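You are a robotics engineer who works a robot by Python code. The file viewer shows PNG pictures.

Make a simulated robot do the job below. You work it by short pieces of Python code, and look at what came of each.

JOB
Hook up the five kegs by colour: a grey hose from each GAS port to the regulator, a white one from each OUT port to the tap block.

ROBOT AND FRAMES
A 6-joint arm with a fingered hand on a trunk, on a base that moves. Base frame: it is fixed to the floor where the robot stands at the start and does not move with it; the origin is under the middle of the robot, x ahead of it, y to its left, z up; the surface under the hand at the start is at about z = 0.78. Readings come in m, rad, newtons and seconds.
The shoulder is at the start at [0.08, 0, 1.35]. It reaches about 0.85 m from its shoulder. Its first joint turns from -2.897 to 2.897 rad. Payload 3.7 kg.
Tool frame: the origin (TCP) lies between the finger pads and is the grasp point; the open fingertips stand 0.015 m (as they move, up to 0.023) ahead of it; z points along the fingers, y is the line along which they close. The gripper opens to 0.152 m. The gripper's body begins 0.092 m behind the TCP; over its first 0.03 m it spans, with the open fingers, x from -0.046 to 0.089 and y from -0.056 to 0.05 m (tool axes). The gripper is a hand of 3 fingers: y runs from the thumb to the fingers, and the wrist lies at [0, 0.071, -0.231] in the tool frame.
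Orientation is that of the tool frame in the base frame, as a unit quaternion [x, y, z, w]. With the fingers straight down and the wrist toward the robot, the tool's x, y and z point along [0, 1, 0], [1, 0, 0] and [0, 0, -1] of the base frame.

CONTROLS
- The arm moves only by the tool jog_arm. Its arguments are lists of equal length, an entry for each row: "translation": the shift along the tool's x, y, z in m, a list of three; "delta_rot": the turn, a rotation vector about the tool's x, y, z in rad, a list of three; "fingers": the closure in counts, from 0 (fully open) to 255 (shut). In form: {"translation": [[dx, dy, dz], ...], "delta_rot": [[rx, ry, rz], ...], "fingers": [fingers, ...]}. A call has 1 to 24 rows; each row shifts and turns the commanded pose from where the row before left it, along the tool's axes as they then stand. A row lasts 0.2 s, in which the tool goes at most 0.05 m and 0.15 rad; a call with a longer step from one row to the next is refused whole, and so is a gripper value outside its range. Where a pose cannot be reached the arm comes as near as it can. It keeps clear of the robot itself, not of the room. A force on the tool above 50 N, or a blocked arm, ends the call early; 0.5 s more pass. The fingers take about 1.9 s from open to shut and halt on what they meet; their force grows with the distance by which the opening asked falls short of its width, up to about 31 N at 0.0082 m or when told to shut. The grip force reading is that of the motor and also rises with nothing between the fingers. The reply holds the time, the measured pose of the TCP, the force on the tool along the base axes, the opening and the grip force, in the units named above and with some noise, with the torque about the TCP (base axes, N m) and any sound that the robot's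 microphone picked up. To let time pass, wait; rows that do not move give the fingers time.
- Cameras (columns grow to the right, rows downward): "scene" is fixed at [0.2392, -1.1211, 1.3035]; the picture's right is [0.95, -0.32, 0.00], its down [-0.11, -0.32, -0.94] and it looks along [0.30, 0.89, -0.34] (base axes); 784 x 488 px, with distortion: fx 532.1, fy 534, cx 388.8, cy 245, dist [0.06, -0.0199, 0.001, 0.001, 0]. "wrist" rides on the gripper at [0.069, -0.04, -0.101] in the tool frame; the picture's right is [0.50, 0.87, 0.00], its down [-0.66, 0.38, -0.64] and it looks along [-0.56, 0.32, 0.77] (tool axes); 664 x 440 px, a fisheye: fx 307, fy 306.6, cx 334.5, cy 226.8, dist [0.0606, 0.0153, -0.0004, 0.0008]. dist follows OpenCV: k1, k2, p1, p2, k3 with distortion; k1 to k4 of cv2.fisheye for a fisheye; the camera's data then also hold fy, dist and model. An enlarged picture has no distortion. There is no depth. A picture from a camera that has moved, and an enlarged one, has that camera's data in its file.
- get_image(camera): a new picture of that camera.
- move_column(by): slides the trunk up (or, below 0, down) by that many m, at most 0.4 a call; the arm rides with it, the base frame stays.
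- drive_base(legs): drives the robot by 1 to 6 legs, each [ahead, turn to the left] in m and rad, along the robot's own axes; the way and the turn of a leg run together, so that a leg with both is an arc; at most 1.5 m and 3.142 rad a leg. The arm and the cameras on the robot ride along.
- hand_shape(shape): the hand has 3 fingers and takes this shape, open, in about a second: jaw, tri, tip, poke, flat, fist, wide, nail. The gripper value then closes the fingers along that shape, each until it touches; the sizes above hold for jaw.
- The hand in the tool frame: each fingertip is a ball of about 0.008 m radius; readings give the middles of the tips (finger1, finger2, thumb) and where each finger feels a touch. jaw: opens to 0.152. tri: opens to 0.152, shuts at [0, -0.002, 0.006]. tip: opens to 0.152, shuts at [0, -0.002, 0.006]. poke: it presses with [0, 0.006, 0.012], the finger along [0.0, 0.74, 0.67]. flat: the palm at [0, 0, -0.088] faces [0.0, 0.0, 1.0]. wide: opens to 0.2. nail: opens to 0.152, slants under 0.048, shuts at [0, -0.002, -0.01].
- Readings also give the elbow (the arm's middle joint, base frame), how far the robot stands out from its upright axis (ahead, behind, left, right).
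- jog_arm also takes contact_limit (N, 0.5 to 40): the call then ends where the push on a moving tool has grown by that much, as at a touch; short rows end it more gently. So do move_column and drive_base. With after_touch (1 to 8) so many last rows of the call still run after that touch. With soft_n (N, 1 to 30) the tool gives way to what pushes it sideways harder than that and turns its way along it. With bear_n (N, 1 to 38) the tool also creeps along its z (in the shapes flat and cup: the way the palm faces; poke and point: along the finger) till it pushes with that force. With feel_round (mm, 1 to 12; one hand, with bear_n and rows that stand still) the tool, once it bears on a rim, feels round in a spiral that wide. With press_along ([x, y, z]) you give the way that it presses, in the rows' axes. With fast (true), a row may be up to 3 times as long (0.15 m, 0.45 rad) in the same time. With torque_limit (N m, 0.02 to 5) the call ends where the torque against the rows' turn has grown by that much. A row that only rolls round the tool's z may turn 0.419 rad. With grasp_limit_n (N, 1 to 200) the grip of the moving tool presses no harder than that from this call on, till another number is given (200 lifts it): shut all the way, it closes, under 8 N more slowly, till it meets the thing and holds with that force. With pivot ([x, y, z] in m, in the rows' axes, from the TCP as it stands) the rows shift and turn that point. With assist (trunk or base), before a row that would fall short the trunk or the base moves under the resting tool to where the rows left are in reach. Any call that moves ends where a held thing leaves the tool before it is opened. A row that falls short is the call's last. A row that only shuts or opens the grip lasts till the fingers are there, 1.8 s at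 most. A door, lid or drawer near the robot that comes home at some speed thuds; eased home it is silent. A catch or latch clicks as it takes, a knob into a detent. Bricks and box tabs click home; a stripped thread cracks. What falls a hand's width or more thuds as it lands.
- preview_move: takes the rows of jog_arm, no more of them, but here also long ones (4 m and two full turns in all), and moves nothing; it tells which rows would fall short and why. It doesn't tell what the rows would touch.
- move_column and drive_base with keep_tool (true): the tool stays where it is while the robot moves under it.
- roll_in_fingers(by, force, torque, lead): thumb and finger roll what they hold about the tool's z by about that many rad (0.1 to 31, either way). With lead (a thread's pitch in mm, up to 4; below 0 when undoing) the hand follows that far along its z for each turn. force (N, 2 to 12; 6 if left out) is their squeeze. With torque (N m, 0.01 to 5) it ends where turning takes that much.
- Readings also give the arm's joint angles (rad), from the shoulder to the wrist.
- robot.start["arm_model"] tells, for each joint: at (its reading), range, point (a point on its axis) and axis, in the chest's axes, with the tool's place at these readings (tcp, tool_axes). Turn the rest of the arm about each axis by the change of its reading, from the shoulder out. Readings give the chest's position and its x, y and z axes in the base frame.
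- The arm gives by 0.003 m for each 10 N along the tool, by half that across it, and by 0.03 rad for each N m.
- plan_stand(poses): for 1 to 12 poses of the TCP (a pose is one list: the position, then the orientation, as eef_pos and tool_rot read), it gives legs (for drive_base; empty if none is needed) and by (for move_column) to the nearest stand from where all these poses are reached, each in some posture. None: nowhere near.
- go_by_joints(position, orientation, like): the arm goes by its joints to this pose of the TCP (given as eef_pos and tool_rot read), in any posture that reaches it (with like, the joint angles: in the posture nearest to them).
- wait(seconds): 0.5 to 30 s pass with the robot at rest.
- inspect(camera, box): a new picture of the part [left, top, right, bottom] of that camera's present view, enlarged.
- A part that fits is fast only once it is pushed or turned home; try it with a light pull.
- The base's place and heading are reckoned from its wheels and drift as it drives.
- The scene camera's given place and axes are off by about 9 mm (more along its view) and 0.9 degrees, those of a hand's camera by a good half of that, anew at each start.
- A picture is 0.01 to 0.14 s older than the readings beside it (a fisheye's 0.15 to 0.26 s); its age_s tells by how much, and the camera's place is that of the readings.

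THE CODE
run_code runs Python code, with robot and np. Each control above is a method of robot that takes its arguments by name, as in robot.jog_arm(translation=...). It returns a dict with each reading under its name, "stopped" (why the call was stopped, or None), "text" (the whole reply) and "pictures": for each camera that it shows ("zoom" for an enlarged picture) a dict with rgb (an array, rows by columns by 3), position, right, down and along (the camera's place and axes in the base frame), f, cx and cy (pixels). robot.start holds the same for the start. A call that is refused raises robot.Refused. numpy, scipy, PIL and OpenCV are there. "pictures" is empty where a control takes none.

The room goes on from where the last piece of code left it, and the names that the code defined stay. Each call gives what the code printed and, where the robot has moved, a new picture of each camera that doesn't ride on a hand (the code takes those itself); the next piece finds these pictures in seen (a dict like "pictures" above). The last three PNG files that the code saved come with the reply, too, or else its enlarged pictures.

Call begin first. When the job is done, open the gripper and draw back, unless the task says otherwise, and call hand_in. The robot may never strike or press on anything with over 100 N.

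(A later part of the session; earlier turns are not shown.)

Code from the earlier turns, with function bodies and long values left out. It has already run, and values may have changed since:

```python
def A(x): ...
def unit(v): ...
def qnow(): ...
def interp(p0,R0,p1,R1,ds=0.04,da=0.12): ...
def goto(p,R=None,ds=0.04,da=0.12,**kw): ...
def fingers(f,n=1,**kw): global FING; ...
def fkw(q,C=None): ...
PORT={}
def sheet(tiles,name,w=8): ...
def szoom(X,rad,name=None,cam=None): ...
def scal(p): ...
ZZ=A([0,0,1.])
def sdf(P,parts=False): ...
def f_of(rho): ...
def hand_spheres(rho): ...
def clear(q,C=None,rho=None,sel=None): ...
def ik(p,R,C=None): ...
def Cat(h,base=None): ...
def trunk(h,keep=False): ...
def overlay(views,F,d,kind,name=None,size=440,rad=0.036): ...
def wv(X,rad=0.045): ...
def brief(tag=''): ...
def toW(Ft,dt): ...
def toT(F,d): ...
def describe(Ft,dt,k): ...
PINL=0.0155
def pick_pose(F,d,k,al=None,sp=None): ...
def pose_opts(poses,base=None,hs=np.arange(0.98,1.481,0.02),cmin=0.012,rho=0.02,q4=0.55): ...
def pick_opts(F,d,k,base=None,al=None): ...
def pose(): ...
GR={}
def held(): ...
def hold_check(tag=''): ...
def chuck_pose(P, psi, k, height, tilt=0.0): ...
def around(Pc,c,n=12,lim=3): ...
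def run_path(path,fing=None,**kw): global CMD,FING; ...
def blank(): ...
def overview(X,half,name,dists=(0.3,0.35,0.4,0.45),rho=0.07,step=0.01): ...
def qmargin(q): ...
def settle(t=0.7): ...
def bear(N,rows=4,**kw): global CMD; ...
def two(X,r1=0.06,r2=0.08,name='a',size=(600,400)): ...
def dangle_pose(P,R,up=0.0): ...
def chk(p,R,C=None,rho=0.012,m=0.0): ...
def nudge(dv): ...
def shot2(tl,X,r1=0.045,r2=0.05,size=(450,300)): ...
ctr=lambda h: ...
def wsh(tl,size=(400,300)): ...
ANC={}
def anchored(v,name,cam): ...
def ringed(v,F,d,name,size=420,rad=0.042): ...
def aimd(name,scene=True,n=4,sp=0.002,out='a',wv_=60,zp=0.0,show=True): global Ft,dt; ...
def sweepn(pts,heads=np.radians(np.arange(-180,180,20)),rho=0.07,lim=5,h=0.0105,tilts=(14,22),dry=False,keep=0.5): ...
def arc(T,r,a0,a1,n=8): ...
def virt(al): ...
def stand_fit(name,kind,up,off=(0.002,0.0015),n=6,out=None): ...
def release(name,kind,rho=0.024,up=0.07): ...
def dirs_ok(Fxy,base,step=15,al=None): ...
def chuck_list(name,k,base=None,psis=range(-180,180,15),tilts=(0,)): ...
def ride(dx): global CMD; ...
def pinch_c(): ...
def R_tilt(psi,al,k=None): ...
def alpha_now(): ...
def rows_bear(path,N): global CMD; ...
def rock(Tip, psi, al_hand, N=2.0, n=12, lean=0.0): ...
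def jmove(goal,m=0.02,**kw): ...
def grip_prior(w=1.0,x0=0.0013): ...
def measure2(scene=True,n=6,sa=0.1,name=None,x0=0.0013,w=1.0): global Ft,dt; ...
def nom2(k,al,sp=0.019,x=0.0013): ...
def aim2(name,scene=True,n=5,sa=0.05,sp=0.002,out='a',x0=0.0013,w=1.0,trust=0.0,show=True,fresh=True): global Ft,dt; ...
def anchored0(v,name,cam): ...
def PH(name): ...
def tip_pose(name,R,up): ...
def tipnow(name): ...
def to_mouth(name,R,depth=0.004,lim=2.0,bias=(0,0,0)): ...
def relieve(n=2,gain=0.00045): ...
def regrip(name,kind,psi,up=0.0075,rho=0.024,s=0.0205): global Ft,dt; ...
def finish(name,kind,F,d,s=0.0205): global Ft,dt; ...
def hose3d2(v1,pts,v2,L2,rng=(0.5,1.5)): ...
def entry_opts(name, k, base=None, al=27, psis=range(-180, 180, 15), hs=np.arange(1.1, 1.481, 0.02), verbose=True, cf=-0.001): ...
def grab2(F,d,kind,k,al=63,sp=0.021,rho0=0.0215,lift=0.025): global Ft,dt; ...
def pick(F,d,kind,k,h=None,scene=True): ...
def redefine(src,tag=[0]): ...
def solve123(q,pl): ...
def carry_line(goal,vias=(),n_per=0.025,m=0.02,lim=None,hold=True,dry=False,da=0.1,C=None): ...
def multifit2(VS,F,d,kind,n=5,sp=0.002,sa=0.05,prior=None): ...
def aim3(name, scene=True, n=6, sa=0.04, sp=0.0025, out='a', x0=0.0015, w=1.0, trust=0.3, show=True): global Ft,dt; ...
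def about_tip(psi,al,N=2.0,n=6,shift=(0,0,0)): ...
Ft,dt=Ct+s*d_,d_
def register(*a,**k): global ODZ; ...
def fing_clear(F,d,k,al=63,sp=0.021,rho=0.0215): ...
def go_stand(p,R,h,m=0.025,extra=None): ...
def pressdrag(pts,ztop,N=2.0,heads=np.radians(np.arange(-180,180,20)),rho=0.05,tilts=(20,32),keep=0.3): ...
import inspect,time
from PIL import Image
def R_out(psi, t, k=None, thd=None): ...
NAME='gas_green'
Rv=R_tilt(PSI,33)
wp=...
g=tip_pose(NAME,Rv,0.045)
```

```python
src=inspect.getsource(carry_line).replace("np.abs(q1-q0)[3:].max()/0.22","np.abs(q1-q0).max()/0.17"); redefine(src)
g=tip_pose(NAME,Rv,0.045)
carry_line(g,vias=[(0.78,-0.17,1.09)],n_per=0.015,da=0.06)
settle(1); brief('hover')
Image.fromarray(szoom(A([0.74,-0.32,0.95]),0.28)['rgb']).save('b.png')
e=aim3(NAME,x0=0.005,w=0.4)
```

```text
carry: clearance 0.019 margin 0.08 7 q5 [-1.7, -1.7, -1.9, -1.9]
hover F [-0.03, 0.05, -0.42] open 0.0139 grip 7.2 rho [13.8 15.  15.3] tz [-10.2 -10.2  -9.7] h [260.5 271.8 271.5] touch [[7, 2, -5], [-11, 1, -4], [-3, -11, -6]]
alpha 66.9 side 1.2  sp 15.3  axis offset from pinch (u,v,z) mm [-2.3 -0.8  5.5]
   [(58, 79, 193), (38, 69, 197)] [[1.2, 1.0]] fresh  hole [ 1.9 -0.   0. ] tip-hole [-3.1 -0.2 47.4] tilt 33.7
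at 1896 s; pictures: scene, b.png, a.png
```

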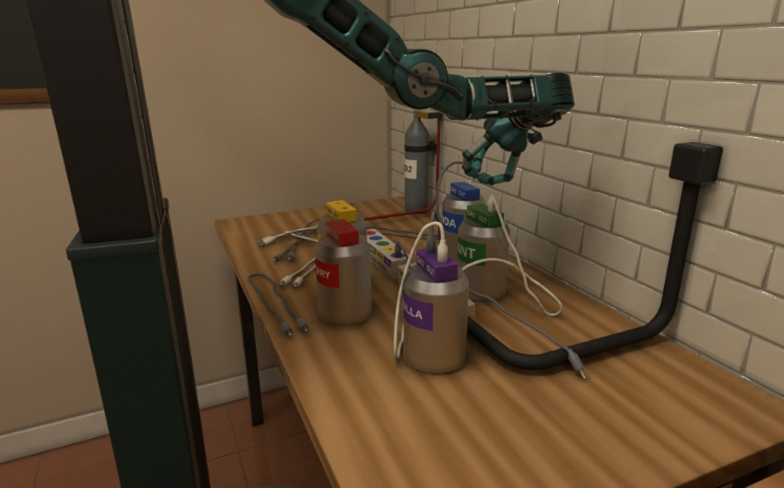

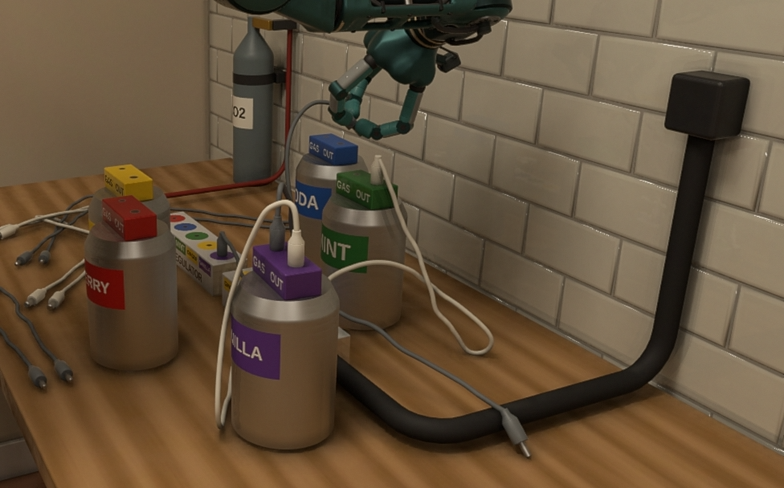

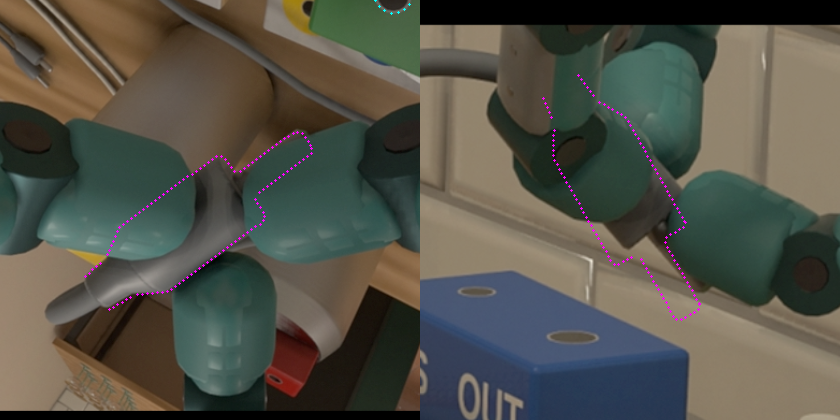

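```python
Ft0,dt0=Ft.copy(),dt.copy()
for al in (72,80):
    Ft,dt=nom2(0,al,0.015,0.004); VS=measure2(x0=0.004,w=0.25,sa=0.08,name='a' if al==72 else 'b')
brief()
```

```text
fit 136 tip [19.2  7.6  2.3] [0.8622 0.4405 0.2502] [(71, 79, 186), (66, 72, 197)] [[0.1, -0.8]]
  fit 136 tip [19.3  7.6  2.4] [0.8616 0.4398 0.2532] [(72, 80, 186), (65, 69, 197)] [[0.1, -0.8]]
alpha 75.5 side -2.8  sp 14.2  axis offset from pinch (u,v,z) mm [-1.3 -1.4  4.8]
  fit 132 tip [19.2  7.7  2.5] [0.8592 0.4412 0.2591] [(72, 86, 188), (61, 67, 197)] [[0.1, -0.8]]
  fit 129 tip [19.3  7.7  2.4] [0.8612 0.44   0.2544] [(71, 83, 186), (59, 67, 197)] [[0.0, -0.8]]
alpha 75.0 side -2.7  sp 14.4  axis offset from pinch (u,v,z) mm [-1.3 -1.3  4.7]
 F [0.18, -0.22, -0.32] open 0.0139 grip 7.4 rho [13.8 15.  15.3] tz [-10.2 -10.2  -9.7] h [260.5 271.8 271.5] touch [[7, 2, -5], [-11, 1, -3], [-3, -11, -6]]
at 1897 s; pictures: scene, a.png, b.png
```

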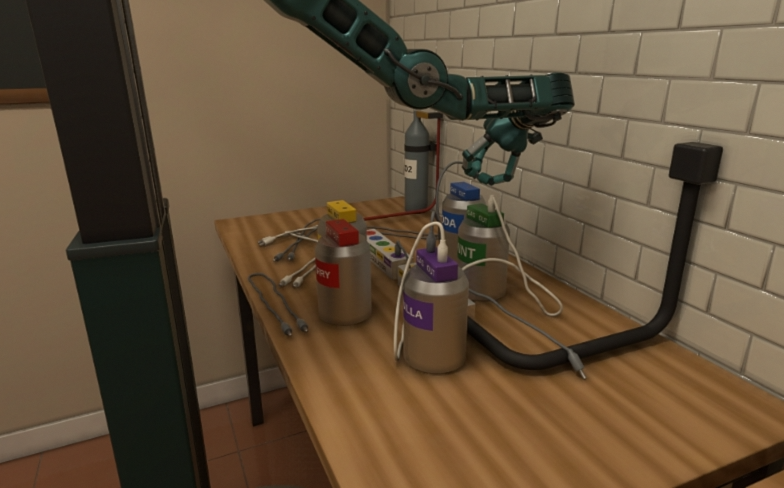

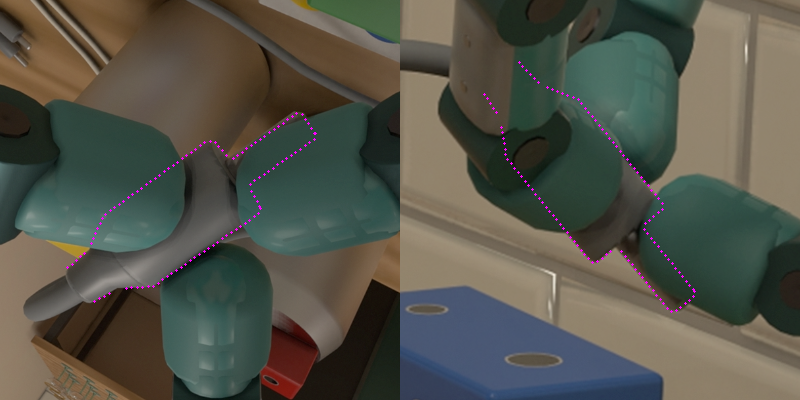

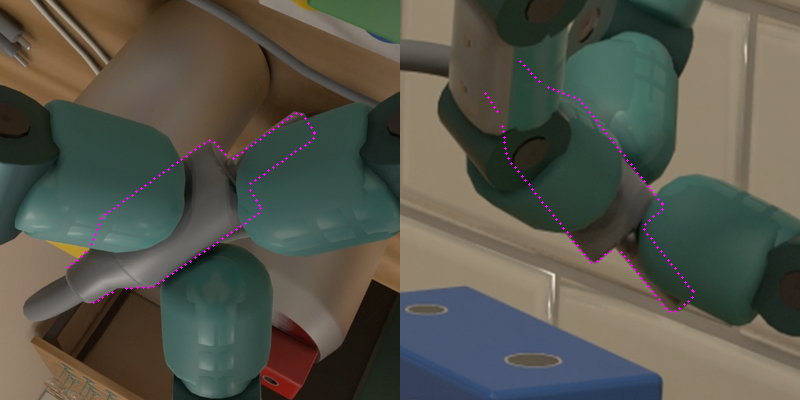

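```python
H=hand_spheres(0.0145); print(np.round(H[:7]*1000,1))
for ps in (-60,-45,-30,-15,0):
    for t in (27,33,40,47):
        R=R_tilt(np.radians(ps),t); g=tip_pose(NAME,R,-0.002); d0=sdf(g[0]+H[:,:3]@R.T)-H[:,3]
        o=[]
        for bx in (0.233,0.30):
            b=(bx,-0.25,-0.014); oo=pose_opts([g,(g[0]+[0,0,0.03],R)],b,np.arange(1.3,1.481,0.02),0.01,0.016,q4=0.6); o.append(np.round(max(oo),2).tolist() if oo else None)
        print(ps,t,'fing %.1f rest %.1f'%(d0[:21].min()*1000,d0[21:].min()*1000),o)
blank()
```

```text
[[ 13.    7.5 -10.    8. ]
 [ 22.1  12.8 -13.2   9. ]
 [ 31.2  18.  -16.4  10. ]
 [ 40.5  23.4 -30.9  11. ]
 [ 49.7  28.7 -45.4  13. ]
 [ 44.4  25.6 -61.6  13. ]
 [ 39.1  22.6 -77.8  13. ]]
-60 27 fing -2.3 rest 32.0 [[0.49, 1.48, 0.39, 0.03], [0.49, 1.48, 0.38, 0.03]]
-60 33 fing -4.7 rest 29.7 [[0.48, 1.46, 0.33, 0.03], [0.48, 1.48, 0.37, 0.03]]
-60 40 fing -7.6 rest 28.3 [[0.47, 1.42, 0.34, 0.03], [0.47, 1.48, 0.35, 0.03]]
-60 47 fing -10.6 rest 25.7 [[0.46, 1.38, 0.3, 0.03], [0.46, 1.48, 0.34, 0.03]]
-45 27 fing -2.3 rest 37.6 [[0.47, 1.44, 0.24, 0.04], [0.44, 1.48, 0.21, 0.04]]
-45 33 fing -4.7 rest 36.1 [[0.39, 1.4, 0.17, 0.04], [0.42, 1.48, 0.2, 0.04]]
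-45 40 fing -7.6 rest 33.5 [[0.33, 1.36, 0.13, 0.03], [0.39, 1.48, 0.19, 0.03]]
-45 47 fing -10.6 rest 32.0 [[0.28, 1.32, 0.09, 0.03], [0.32, 1.44, 0.12, 0.03]]
-30 27 fing -2.3 rest 42.6 [[0.3, 1.4, 0.05, 0.04], [0.32, 1.48, 0.06, 0.04]]
-30 33 fing -4.7 rest 41.0 [None, [0.31, 1.48, 0.06, 0.04]]
-30 40 fing -7.6 rest 40.0 [None, None]
-30 47 fing -10.0 rest 39.8 [None, None]
-15 27 fing -2.1 rest 46.8 [None, None]
-15 33 fing -4.1 rest 46.6 [None, None]
-15 40 fing -5.9 rest 47.2 [None, None]
-15 47 fing -6.3 rest 38.2 [None, None]
0 27 fing -1.4 rest 50.7 [None, None]
0 33 fing -2.9 rest 51.4 [None, None]
0 40 fing -4.0 rest 37.4 [None, None]
0 47 fing -4.1 rest 20.1 [None, None]
at 1897 s; pictures: a.png
```

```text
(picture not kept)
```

```python
g=(A([0.76,-0.30,1.08]),R_out(-70,20)); print(ik(*g).round(2),qmargin(ik(*g)))
carry_line(g,vias=[(0.775,-0.14,1.085)],n_per=0.02,da=0.08)
g=(A([0.665,-0.55,0.92]),R_out(-100,17)); print(ik(*g).round(2),qmargin(ik(*g)))
carry_line(g,vias=[(0.71,-0.45,1.02)],n_per=0.02,da=0.08); settle(0.5); brief()
Image.fromarray(szoom(A([0.72,-0.45,0.88]),0.22)['rgb']).save('a.png')
```

```text
[ 0.06  0.38  1.94  0.27 -1.77  2.22] 0.17360919836064892
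Traceback (most recent call last):
  File "code287", line 2, in <module>
    carry_line(g,vias=[(0.775,-0.14,1.085)],n_per=0.02,da=0.08)
    ~~~~~~~~~~^^^^^^^^^^^^^^^^^^^^^^^^^^^^^^^^^^^^^^^^^^^^^^^^^
AssertionError: ('no route at', array([ 0.76, -0.3 ,  1.08]), 6, 6)
at 1897 s; pictures: none, as the robot has not moved
```

```python
def jshow(goal,n=6):
    q1=ik(*goal); q0=qnow()
    for t in np.linspace(0,1,n+1): q=q0+(q1-q0)*t; print('  ',fkw(q)[0].round(3),round(clear(q,None,0.016),3),round(qmargin(q),2))
p,R=pose(); goto(p+[0,0,0.03],R,ds=0.015)
g=(A([0.76,-0.30,1.08]),R_out(-70,20)); jshow(g); jmove(g); hold_check()
g=(A([0.665,-0.55,0.92]),R_out(-100,17)); jshow(g); jmove(g); hold_check(); settle(0.5); brief()
Image.fromarray(szoom(A([0.72,-0.45,0.88]),0.22)['rgb']).save('a.png')
```

```text
[ 0.776 -0.119  1.069] 0.042 0.2
   [ 0.781 -0.146  1.054] 0.03 0.19
   [ 0.784 -0.175  1.045] 0.029 0.19
   [ 0.785 -0.205  1.044] 0.032 0.18
   [ 0.782 -0.237  1.05 ] 0.044 0.18
   [ 0.774 -0.269  1.062] 0.071 0.18
   [ 0.76 -0.3   1.08] 0.104 0.17
jmove clearance 0.027 dq [ 0.03 -0.41  1.03 -0.83 -0.02  0.04]
   [ 0.758 -0.298  1.081] 0.104 0.17
   [ 0.76  -0.343  1.056] 0.103 0.25
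   [ 0.754 -0.388  1.03 ] 0.087 0.34
   [ 0.742 -0.433  1.003] 0.089 0.42
   [ 0.723 -0.475  0.976] 0.069 0.51
   [ 0.697 -0.515  0.948] 0.064 0.5
   [ 0.665 -0.55   0.92 ] 0.077 0.45
jmove clearance 0.063 dq [ 0.64 -0.1  -0.49  0.11  0.51 -0.26]
 F [0.15, 0.09, -0.26] open 0.0144 grip 8.0 rho [13.5 15.  15.4] tz [-11.  -10.2 -11. ] h [155.  148.2 148.6] touch [[8, 2, -7], [-12, 1, -3], [-3, -11, -6]]
at 1905 s; pictures: scene, a.png
```

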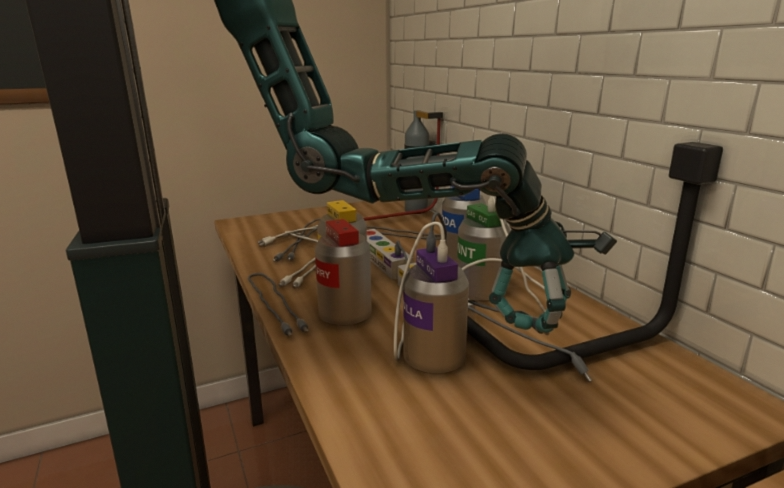

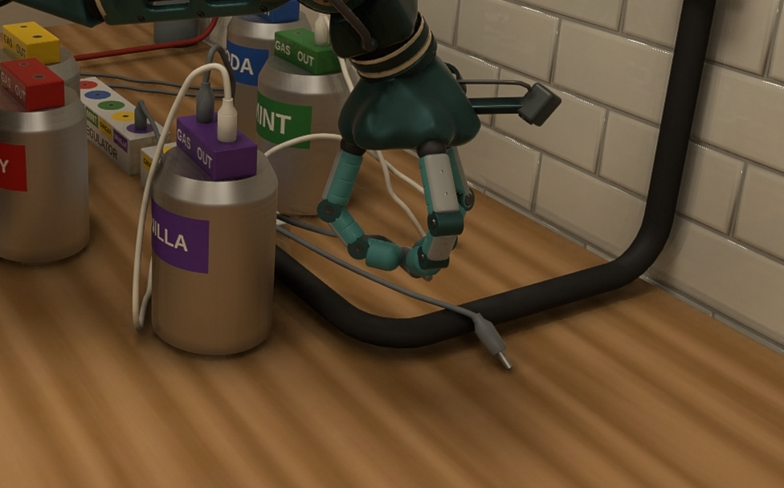

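```python
R=R_out(-105,15); goto(A([0.655,-0.60,0.84]),R,ds=0.012); settle(0.3); brief('low')
r=run_path(interp(*pose(),A([0.655,-0.60,0.775]),R,0.002),contact_limit=2.5); settle(0.5); brief('down')
F,d=toW(Ft,dt); print(F,d)
fingers(f_of(0.024),2,grasp_limit_n=5); settle(0.5); p,R=pose(); goto(p+[0,0,0.06],R,ds=0.01); settle(0.5)
Image.fromarray(szoom(A([0.68,-0.50,0.83]),0.18)['rgb']).save('b.png')
overview((0.69,-0.42),0.26,'a',step=0.02)
```

```text
low F [0.19, 0.14, -0.09] open 0.0143 grip 7.5 rho [13.5 15.  15.4] tz [-11.  -10.2 -11. ] h [73.8 67.7 68.3] touch [[7, 3, -7], [-11, 2, -3], [-3, -10, -6]]
REACH ['row 2 (row 2: the arm is stretched; short by 0.003 m and 0.0 rad)']
down F [0.17, 0.52, -0.22] open 0.0144 grip 7.8 rho [13.5 15.  15.4] tz [-11.  -10.2 -11. ] h [24.6 18.7 19. ] touch [[7, 2, -7], [-11, 1, -4], [-2, -11, -6]]
[ 0.6557 -0.6045  0.7934] [-0.2133 -0.977  -0.0032]
at 1924 s; pictures: scene, b.png, a.png
```

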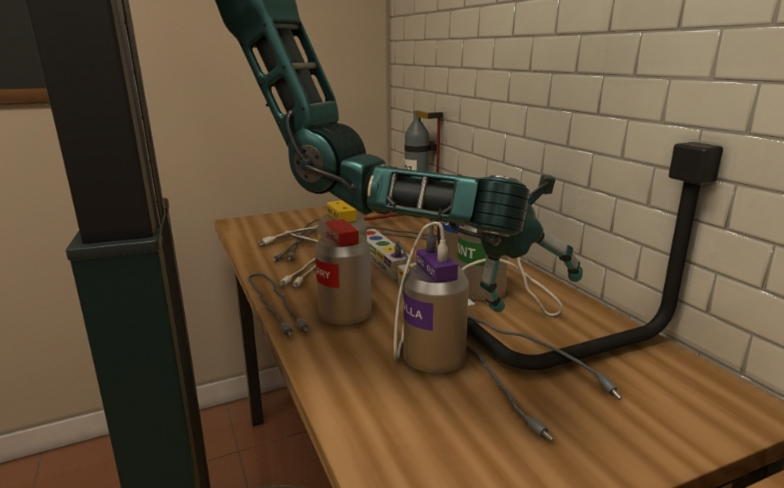

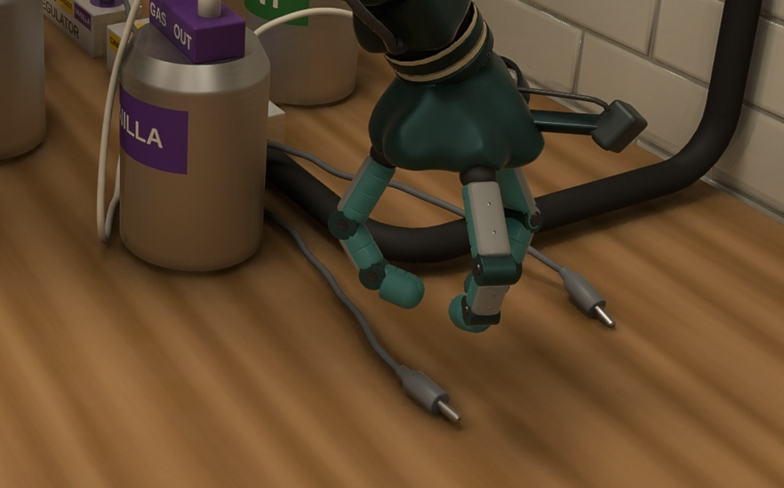

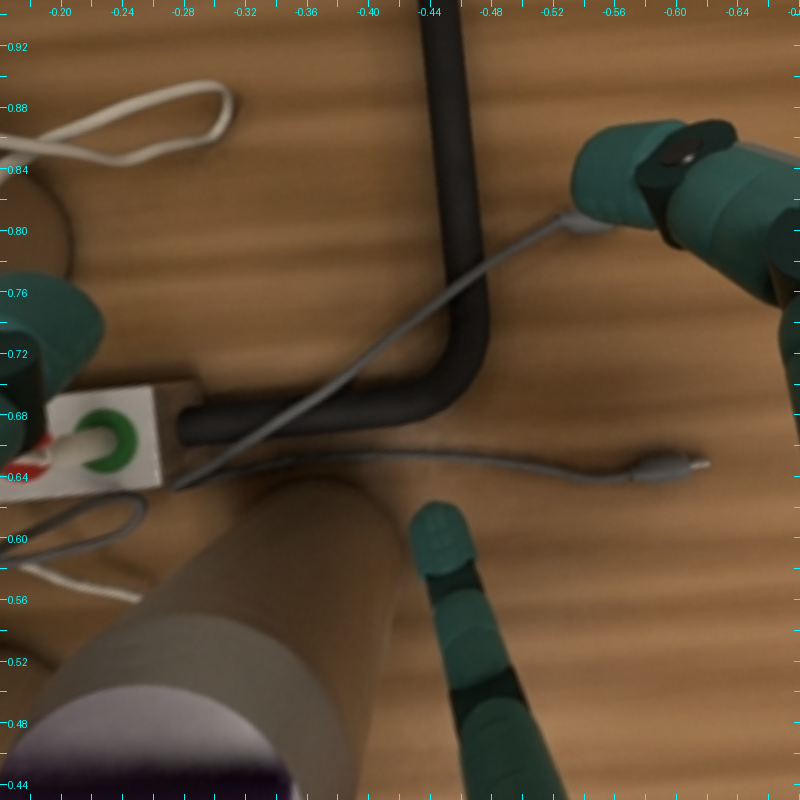

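```python
F=A([0.647,-0.606,0.788]); d=unit(A([0.05,-1,0]))
for k in (0,2):
    o=pick_opts(F,d,k,None,63); b=max(o) if o else None; print(k,b, None if b is None else ik(*pick_pose(F,d,k,63,0.021),Cat(b[1])).round(2))
    entry_opts('gas_green',k); chuck_list('gas_green',k)
blank()
```

```text
0 (0.599, 1.44, 0.36, 0.05) [ 0.78  0.35  0.86  0.54 -0.83  1.34]
   0 (0.6, -165, 1.48, 0.003, 0.002, [-0.43, 0.23, 1.57, -0.79, -1.15, -1.69], (1.36, 1.48))
   0 (0.588, -150, 1.48, 0.002, 0.009, [-0.35, 0.18, 1.63, -0.55, -0.95, -2.01], (1.36, 1.48))
   0 (0.569, -135, 1.48, 0.002, 0.009, [-0.25, 0.17, 1.64, -0.2, -0.83, -2.43], (1.36, 1.48))
   0 (0.327, -120, 1.4, 0.002, 0.007, [-0.15, 0.25, 1.84, 0.17, -1.1, -2.84], (1.36, 1.48))
   0 (0.521, -60, 1.48, -0.0, 0.001, [0.01, 0.6, 0.96, 1.0, -1.41, 2.14], (1.24, 1.48))
   0 (0.47, -45, 1.44, 0.002, 0.008, [-0.0, 0.73, 0.85, 1.0, -1.64, 2.03], (1.32, 1.46))
   chuck (0.58, -165, 0, 1.48, 0.31, 0.048, 0.011) [-0.4, 0.51, 1.29, -0.64, -1.5, -2.01]
   chuck (0.58, -150, 0, 1.48, 0.42, 0.047, 0.011) [-0.38, 0.46, 1.38, -0.54, -1.38, -2.26]
   chuck (0.58, -135, 0, 1.48, 0.34, 0.047, 0.011) [-0.35, 0.42, 1.44, -0.39, -1.28, -2.54]
   chuck (0.36, -120, 0, 1.48, 0.08, 0.047, 0.009) [-0.31, 0.39, 1.48, -0.21, -1.21, -2.83]
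   chuck (0.58, -45, 0, 1.48, 0.31, 0.048, 0.011) [-0.14, 0.51, 1.29, 0.64, -1.5, 2.01]
   chuck (0.47, -30, 0, 1.48, 0.18, 0.049, 0.011) [-0.13, 0.57, 1.18, 0.69, -1.63, 1.77]
   chuck (0.35, -15, 0, 1.48, 0.06, 0.049, 0.011) [-0.13, 0.64, 1.05, 0.7, -1.75, 1.54]
2 None None
   2 (0.392, -60, 1.48, -0.0, 0.001, [-0.22, 0.65, 1.04, -0.22, -1.62, -1.91], (1.44, 1.48))
   2 (0.497, -45, 1.48, 0.002, 0.008, [-0.22, 0.68, 0.99, -0.19, -1.55, -2.15], (1.42, 1.48))
   2 (0.571, -30, 1.48, 0.002, 0.009, [-0.23, 0.7, 0.95, -0.15, -1.48, -2.39], (1.4, 1.48))
   2 (0.579, -15, 1.48, 0.002, 0.009, [-0.24, 0.72, 0.91, -0.11, -1.43, -2.64], (1.38, 1.48))
   2 (0.342, 0, 1.48, 0.003, 0.0, [-0.26, 0.73, 0.89, -0.06, -1.4, -2.89], (1.42, 1.48))
   2 (0.541, 75, 1.48, 0.003, 0.01, [-0.32, 0.68, 0.99, 0.19, -1.55, 2.15], (1.42, 1.48))
   2 (0.469, 90, 1.48, 0.003, 0.01, [-0.32, 0.65, 1.04, 0.22, -1.62, 1.9], (1.44, 1.48))
   2 (0.391, 105, 1.48, 0.003, 0.01, [-0.33, 0.62, 1.1, 0.23, -1.7, 1.66], (1.48, 1.48))
   chuck (0.58, -45, 0, 1.48, 0.31, 0.048, 0.011) [-0.4, 0.51, 1.29, -0.64, -1.5, -2.01]
   chuck (0.58, -30, 0, 1.48, 0.42, 0.047, 0.011) [-0.38, 0.46, 1.38, -0.54, -1.38, -2.26]
   chuck (0.58, -15, 0, 1.48, 0.34, 0.047, 0.011) [-0.35, 0.42, 1.44, -0.39, -1.28, -2.54]
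   chuck (0.36, 0, 0, 1.48, 0.08, 0.047, 0.009) [-0.31, 0.39, 1.48, -0.21, -1.21, -2.83]
   chuck (0.58, 75, 0, 1.48, 0.31, 0.048, 0.011) [-0.14, 0.51, 1.29, 0.64, -1.5, 2.01]
   chuck (0.47, 90, 0, 1.48, 0.18, 0.049, 0.011) [-0.13, 0.57, 1.18, 0.69, -1.63, 1.77]
   chuck (0.35, 105, 0, 1.48, 0.06, 0.049, 0.011) [-0.13, 0.64, 1.05, 0.7, -1.75, 1.54]
at 1924 s; pictures: a.png
```

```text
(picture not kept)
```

```python
GR['k']=0
ok=pick(F,d,'grey' if GR['kind']=='grey' else GR['kind'],0,1.44)
print(GR['kind'])
```

```text
trunk 1.44 [(0.599, 1.44, 0.36, 0.05)]
plug [ 0.6465 -0.6048  0.788 ] [ 0.0359 -0.9994  0.    ] [(36, 69, 196)] moved [-0.0005  0.0012  0.    ]
STOP: stopped in row 19: the force on the tool changed by as much as was asked; the commanded po
down F [0.97, -0.1, 1.95] open 0.0265 grip 0.1 rho [20.9 21.3 21.9] tz [-9.4 -9.8 -9.3] h [22.1  8.5  7.6] touch [None, None, [-5, -25, -2]]
   off along 0.7 lat 1.4 z -2.5
shut F [0.04, -0.62, 1.87] open 0.0191 grip 4.7 rho [15.9 15.8 16.9] tz [-11.2 -10.7 -11.4] h [21.9 10.5 11.1] touch [[10, 4, -6], [-12, 1, -9], [-3, -12, -7]]
lift F [-0.03, 0.19, -0.49] open 0.015 grip 7.9 rho [15.4 15.5 17. ] tz [ -8.8 -10.   -9.4] h [43.5 34.4 33.1] touch [[8, 6, -3], [-11, 2, -4], [-4, -11, -4]]
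held True
  fit 160 tip [18.9  5.8  7.5] [0.8107 0.3424 0.475 ] [(85, 108, 192), (85, 103, 182)] [[1.0, 2.0]]
  fit 160 tip [18.8  5.8  7.6] [0.8107 0.3421 0.4751] [(86, 111, 193), (84, 104, 182)] [[1.1, 2.0]]
alpha 61.5 side -6.2  sp 16.6  axis offset from pinch (u,v,z) mm [-1.2 -0.5  2. ]
g
at 1944 s; pictures: scene, a.png
```

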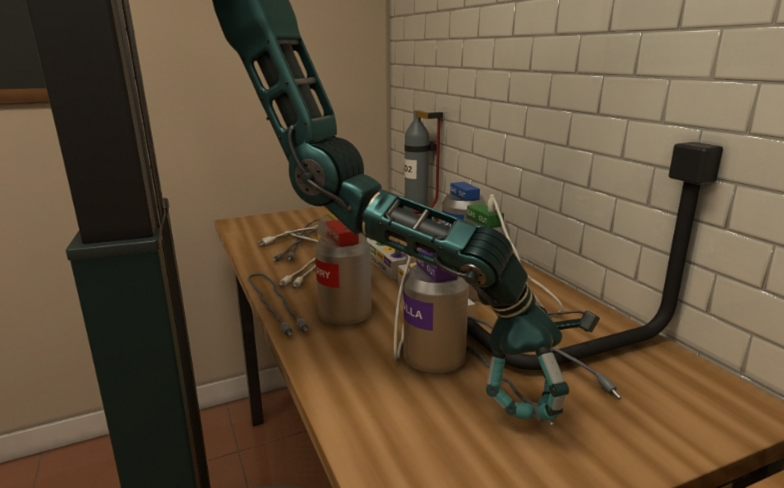

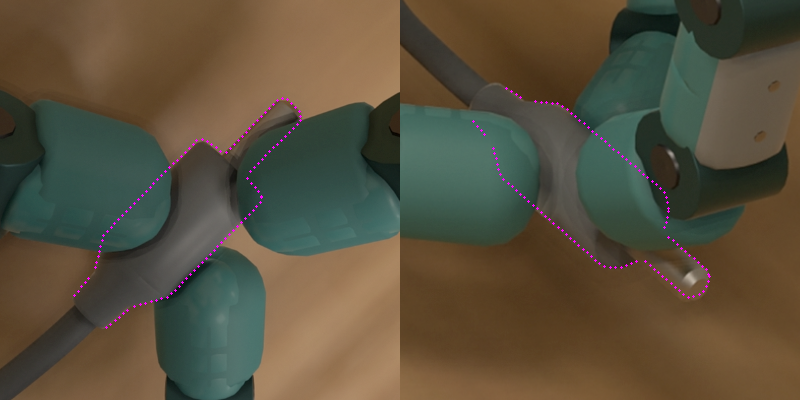

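```python
PSI=np.radians(-45); Rv=R_tilt(PSI,27); gh=tip_pose(NAME,Rv,0.04)
p,R=pose(); goto(p+[0,0.01,0.06],R,ds=0.02)
g=(A([0.70,-0.48,1.02]),R_out(-85,27)); jmove(g); hold_check()
g=(A([0.765,-0.27,1.09]),R_out(-65,22)); jmove(g); hold_check()
jmove((gh[0]+[0,0,0.02],gh[1])); hold_check()
goto(*tip_pose(NAME,Rv,0.014),ds=0.015); brief('hover')
e=aim3(NAME,x0=0.002,w=0.6,sa=0.07)
```

```text
jmove clearance 0.067 dq [-0.31  0.03  0.55 -0.16 -0.48  0.42]
jmove clearance 0.071 dq [-0.48  0.17  0.07  0.01 -0.23  0.21]
jmove clearance 0.023 dq [ 0.03  0.3  -0.89  0.78  0.09  0.01]
hover F [0.4, 0.0, -0.1] open 0.0148 grip 7.9 rho [14.6 15.5 15.8] tz [-10.1 -10.  -10.2] h [226.5 236.2 236.9] touch [[10, 4, -4], [-11, 1, -5], [-5, -10, -4]]
alpha 58.5 side -5.4  sp 17.9  axis offset from pinch (u,v,z) mm [-2.  -1.4  3. ]
   [(98, 101, 195), (76, 92, 193)] [[0.7, -0.9]] fresh tri gap 1.0 hole [ 0.1  0.7 -1.5] tip-hole [-0.5  0.  12.7] tilt 32.0
at 1956 s; pictures: scene, a.png
```

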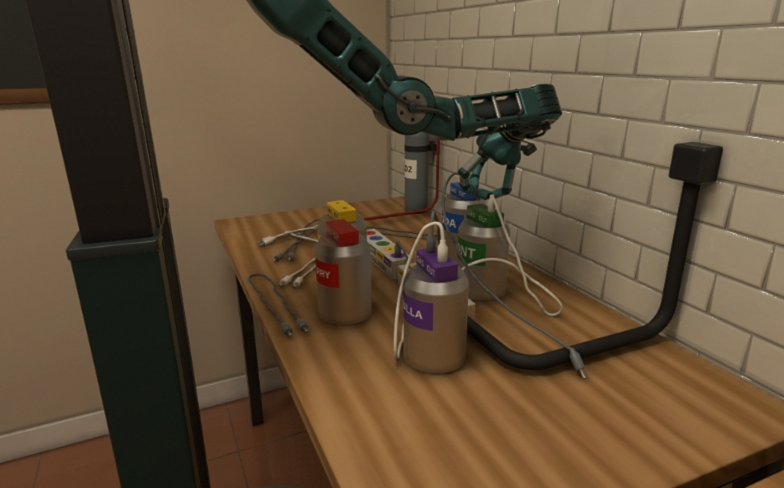

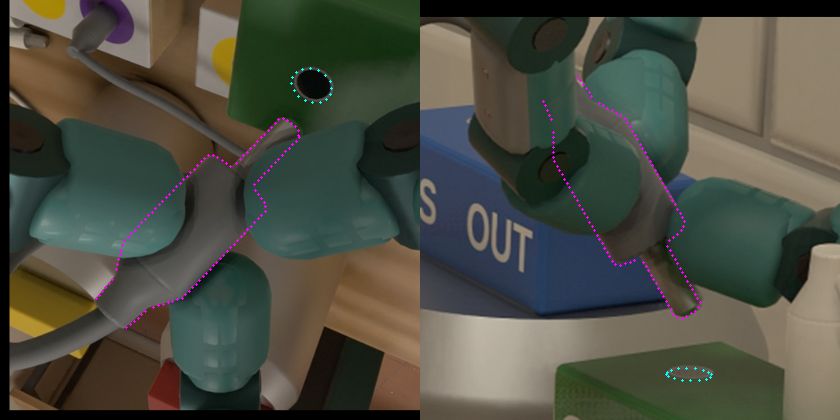

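```python
to_mouth(NAME,Rv)
v,s=two(PORT[NAME]+[0,0,0.012],0.035,0.035)
```

```text
above [0.1 0.6 3.6]
STOP: stopped in row 8: the force on the tool changed by as much as was asked; the commanded pos
mouth [ 1.6  0.1 -2.8]
 F [0.27, -0.23, -0.42] open 0.0153 grip 7.5 rho [14.6 15.5 15.8] tz [-10.1 -10.  -10.2] h [211.2 220.7 221.6] touch [[9, 5, -3], [-11, 1, -4], [-4, -11, -3]]
at 1960 s; pictures: scene, a.png
```

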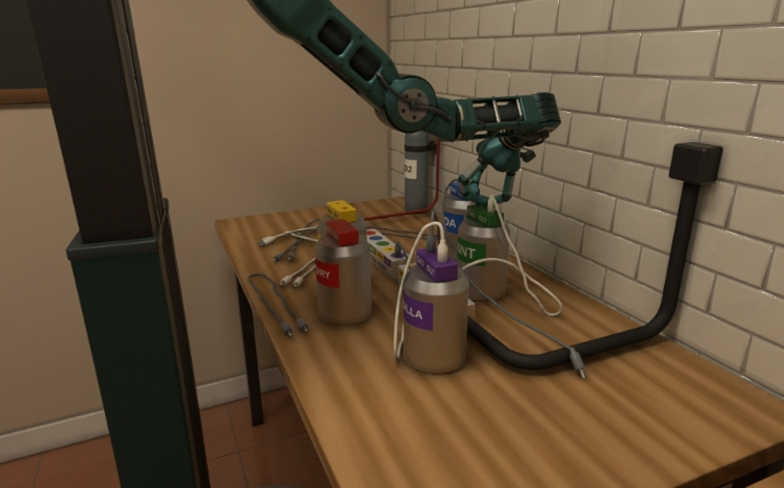

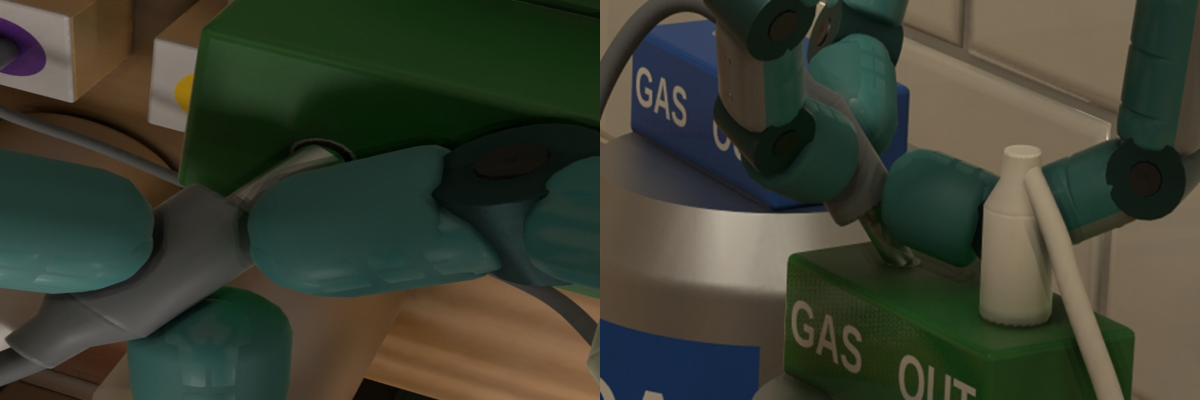

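```python
fingers(255,1,grasp_limit_n=6); bear(2,4); print(tipnow(NAME).round(1)); brief('bear')
Tip=PH(NAME)+[0,0,tipnow(NAME)[2]/1000]; F,d=toW(Ft,dt); Tip[:2]=(F+PINL*d)[:2]
d_,Ct,s=rock(Tip,PSI,22,N=2.5,lean=0); Ft,dt=Ct+s*d_,d_; settle(0.5); brief('rocked'); print(tipnow(NAME).round(1))
v,s_=two(PORT[NAME]+[0,0,0.012],0.035,0.035)
```

```text
[ 0.5  0.7 -4.4]
bear F [0.74, -0.21, 0.69] open 0.0157 grip 4.9 rho [14.7 15.5 16.9] tz [-12.  -10.   -9.5] h [211.2 219.1 219.6] touch [[9, 3, -4], [-12, 1, -6], [-4, -11, -4]]
end q [-0.    0.74  0.9   0.94 -1.64  2.02] 0.31
None {}
rocked F [-1.51, 1.3, 2.27] open 0.0154 grip 5.6 rho [10.2 15.5 16.9] tz [-13.1 -10.   -9.5] h [218.5 222.  222.2] touch [None, [-12, 1, -6], [-3, -12, -5]]
[ 0.3  0.4 -7. ]
at 1966 s; pictures: scene, a.png
```

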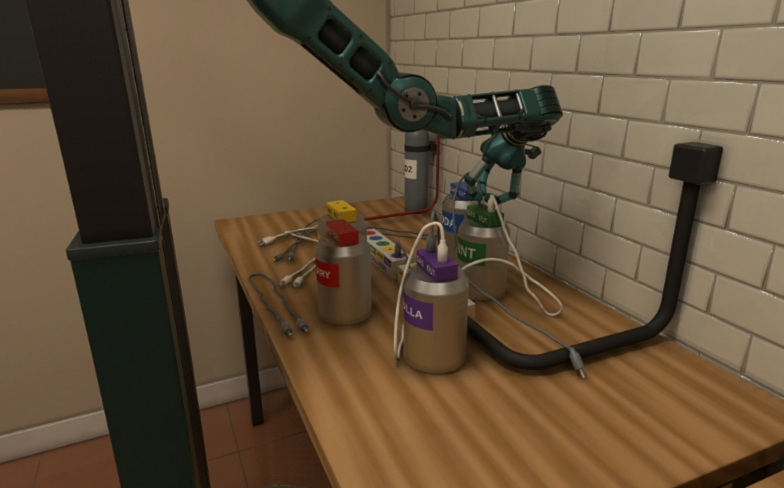

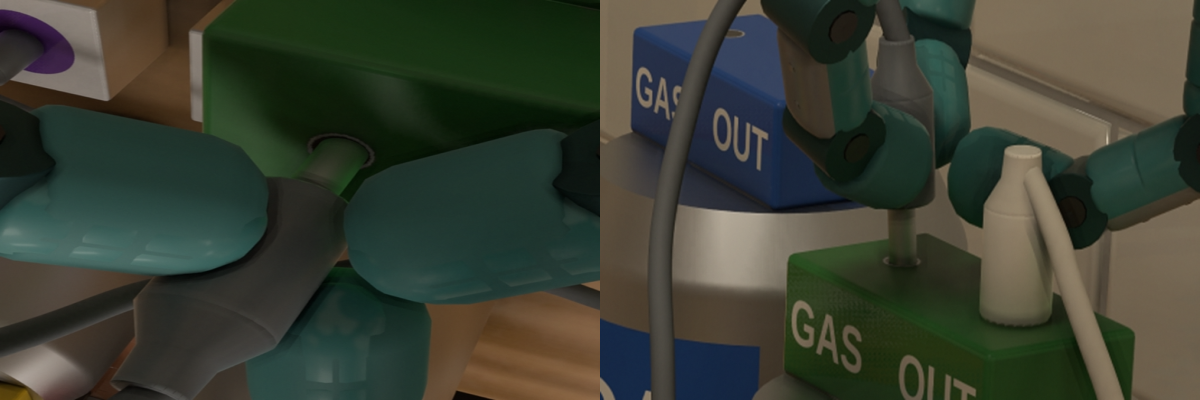

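```python
relieve(3); brief('relieved'); fingers(255,2,grasp_limit_n=11)
for N in (3,5,7):
    bear(N,5); print(N,tipnow(NAME).round(1)); brief()
v,s_=two(PORT[NAME]+[0,0,0.012],0.035,0.035)
```

```text
relieved F [-0.51, 0.96, 0.62] open 0.0155 grip 3.0 rho [13.2 16.4 16.9] tz [-12.4  -9.1  -9.5] h [214.6 219.8 220. ] touch [None, [-13, 1, -8], [-5, -12, -5]]
3 [-2.6  2.  -9.5]
 F [-0.57, 1.33, 1.81] open 0.0142 grip 11.2 rho [ 8.9 15.1 16.9] tz [-14.2 -10.2  -9.5] h [217.5 219.8 219.7] touch [None, [-12, 1, -6], [-4, -12, -4]]
5 [ -1.8   1.8 -10. ]
 F [-0.67, 1.45, 4.33] open 0.0135 grip 10.6 rho [ 6.4 15.1 16.9] tz [-15.5 -10.2  -9.5] h [219.1 219.2 219.1] touch [None, [-11, 1, -5], [-4, -12, -4]]
7 [ -1.3   2.2 -11.1]
 F [-0.39, 1.64, 5.31] open 0.0136 grip 11.2 rho [ 6.4 15.9 15.7] tz [-15.5 -11.1  -9.5] h [218.1 219.5 217.9] touch [[0, -2, -9], [-11, 1, -6], [-4, -12, -5]]
at 1975 s; pictures: scene, a.png
```

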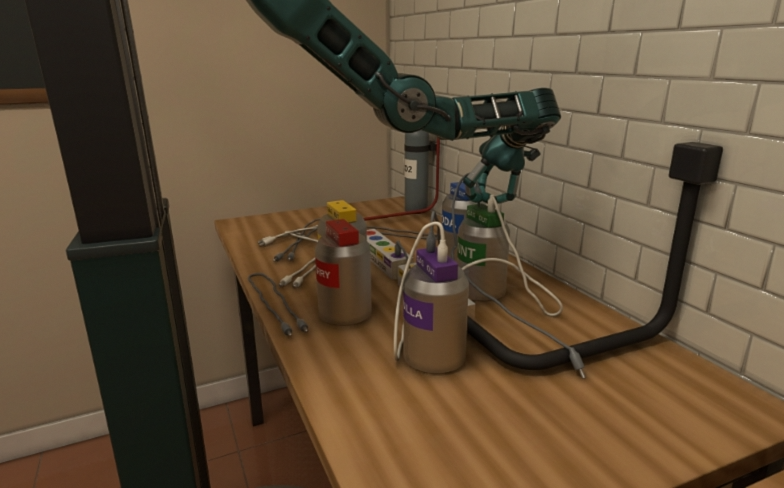

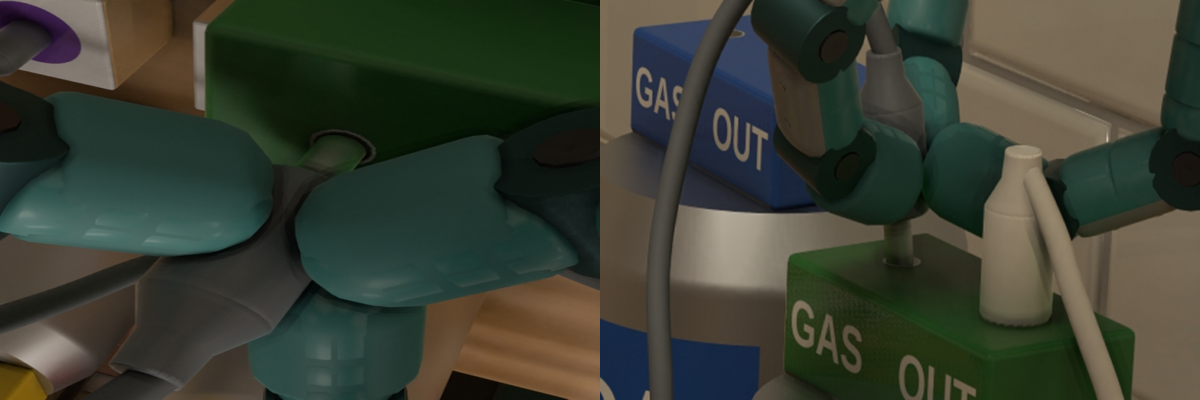

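```python
def lean_fit(name,kind,up,scene=True,out='a',d0=None):
    # plug with its pin in the hole: fit with the axis through the hole
    P=PH(name); mid=PORT[name]+[0,0,0.02]; vs=[wv(mid,0.04)]+([scal(szoom(mid,0.04))] if scene else [])
    d0=-ZZ if d0 is None else d0; F0=P-up*d0
    def pr(F,d):
        X=F+d*((P[2]-0.002-F[2])/d[2]); return np.r_[(X-P)[:2]*900,(F-F0)[2]*120,d[:2]*2]
    sc,F,d,info,v2,sh=multifit2(vs,F0,d0,kind,6,0.0025,0.08,pr)
    print('lean fit: face',np.round((F-P)*1000,1),'d',d.round(3),'tilt %.1f'%np.degrees(np.arccos(-d[2])),'depth %.1f'%((PINL-(F[2]-P[2])/-d[2])*1000),info)
    if out: sheet(overlay(v2,F,d,kind,size=400),out+'.png',len(v2))
    return F,d
F,d=lean_fit(NAME,'g',0.010); Ft,dt=toT(F,d); describe(Ft,dt,0)
```

```text
lean fit: face [-0.9  0.4 11.4] d [ 0.052 -0.059 -0.997] tilt 4.5 depth 4.1 [(70, 81, 177), (47, 50, 190)]
alpha 26.5 side 0.2  sp 13.3  axis offset from pinch (u,v,z) mm [-1.7 -0.4  0.8]
at 1975 s; pictures: a.png
```

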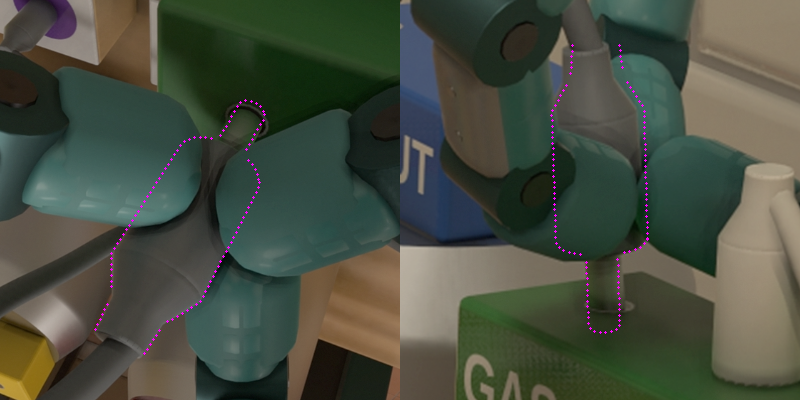

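```python
bear(2,3); about_tip(PSI,28.5,N=3); print(tipnow(NAME).round(1)); brief('turned')
for N in (5,7):
    bear(N,5); print(N,tipnow(NAME).round(1)); brief()
F,d=lean_fit(NAME,'g',0.008)
```

```text
[-0.8 -2.5 -4.8]
turned F [-1.09, 1.45, 2.85] open 0.0136 grip 11.2 rho [ 5.9 14.2 17.2] tz [-16.3 -12.5  -8.9] h [216.5 219.7 216.9] touch [None, [-11, 1, -6], [-4, -12, -5]]
5 [-0.4 -0.8 -5.6]
 F [-0.7, 1.39, 3.74] open 0.0136 grip 10.8 rho [ 5.9 15.3 17.2] tz [-16.3 -11.6  -8.9] h [215.7 217.6 216.1] touch [None, [-11, 2, -6], [-5, -12, -5]]
7 [ 0.5 -1.7 -8.7]
 F [-0.6, 1.65, 3.75] open 0.0135 grip 11.3 rho [ 5.9 15.2 17.2] tz [-16.3 -10.3  -8.9] h [212.6 213.9 213. ] touch [None, [-11, 1, -6], [-4, -12, -4]]
lean fit: face [ 0.1 -0.5  6.9] d [ 0.012  0.023 -1.   ] tilt 1.5 depth 8.6 [(72, 83, 180), (40, 50, 186)]
at 1982 s; pictures: scene, a.png
```

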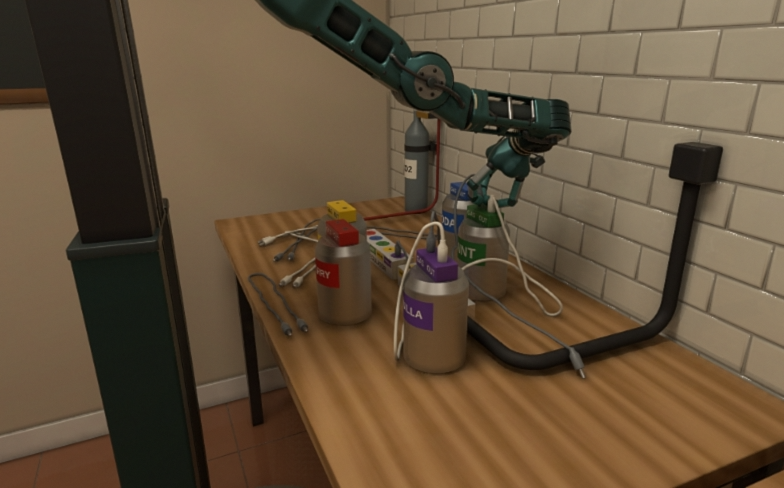

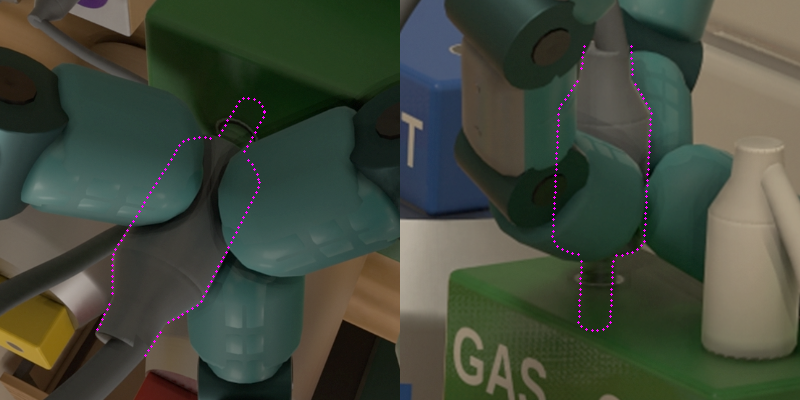

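```python
Ft,dt=toT(F,d); bear(7,4); print(tipnow(NAME).round(1)); brief()
up=float(np.clip(PINL+tipnow(NAME)[2]/1000,0.004,0.008)); print(up)
regrip(NAME,'g',PSI,up)
F,d=stand_fit(NAME,'g',up,ANC[NAME,'w'][:2],out='b')
```

```text
[ 0.7 -0.3 -9. ]
 F [-0.18, 2.04, 5.66] open 0.0132 grip 11.4 rho [ 5.9 15.2 17.2] tz [-16.3 -10.3  -8.9] h [212.1 213.4 212.5] touch [[25, 17, -10], [-12, 0, -6], [-5, -12, -5]]
0.006451444522042646
open F [1.5, 0.67, 9.22] open 0.0329 grip 0.1 rho [25.2 24.6 25.5] tz [-10.1 -10.3  -9.7] h [201.2 219.1 218.8] touch [[24, 17, -2], None, None]
chuck pose (1, 32, 0.0126) 0.34
STOP: stopped in row 2: the force on the tool changed by as much as was asked; the commanded pos
upright F [0.36, 0.3, 2.51] open 0.0332 grip 0.1 rho [26.  24.6 25.5] tz [-10.  -10.3  -9.7] h [201.7 219.  218.6] touch [[24, 19, -2], None, None]
  fit 104 tip [ 788.8 -127.1  966.2] [-0.0186  0.0006 -0.9998] [(104, 139, 173)] []
  fit 101 tip [ 788.9 -127.2  966.2] [-0.0176 -0.0006 -0.9998] [(101, 137, 172)] []
standing [ 2.9 -0.7  6.3] [-0.019  0.001 -1.   ]
at 1988 s; pictures: scene, a.png, b.png
```

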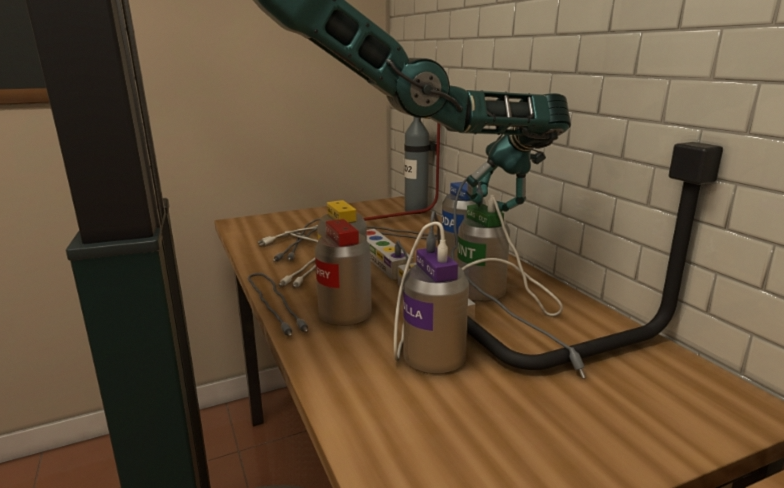

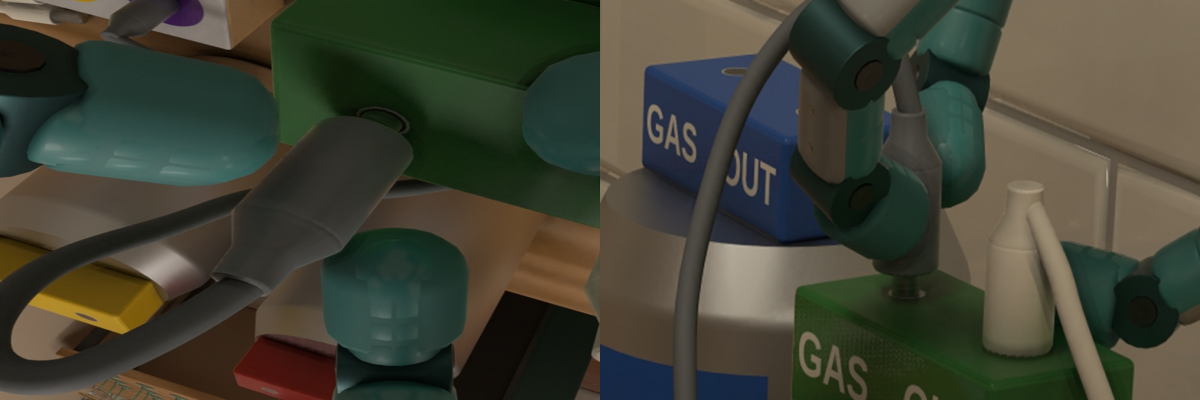

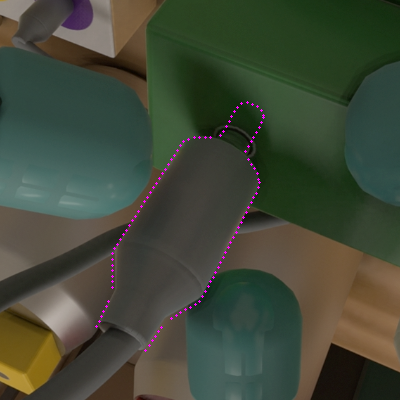

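```python
nudge([0,0,0.003]); settle(0.5); brief('up')
Pa=PH(NAME); c=chuck_pose(Pa,PSI,0,up+0.0205); r=around(Pa+[0,0,up+0.0205],c,8,3); settle(0.6); brief('upright')
F,d=stand_fit(NAME,'g',up,ANC[NAME,'w'][:2],out='b'); v,s_=two(PORT[NAME]+[0,0,0.02],0.04,0.045)
```

```text
up F [-0.01, 0.04, -0.2] open 0.033 grip 0.0 rho [25.  24.6 25.5] tz [-10.3 -10.3  -9.7] h [206.  222.7 222.4] touch []
upright F [-0.47, 0.15, 0.09] open 0.033 grip 0.0 rho [25.  24.6 25.5] tz [-10.3 -10.3  -9.7] h [221.2 221.5 220.9] touch []
  fit 122 tip [ 785.7 -126.2  966.3] [ 0.0095 -0.0159 -0.9998] [(122, 122, 137)] []
  fit 120 tip [ 785.6 -126.2  966.3] [ 0.0077 -0.0162 -0.9998] [(120, 120, 135)] []
standing [-0.6  0.5  6.5] [ 0.009 -0.016 -1.   ]
at 1992 s; pictures: scene, b.png, a.png
```

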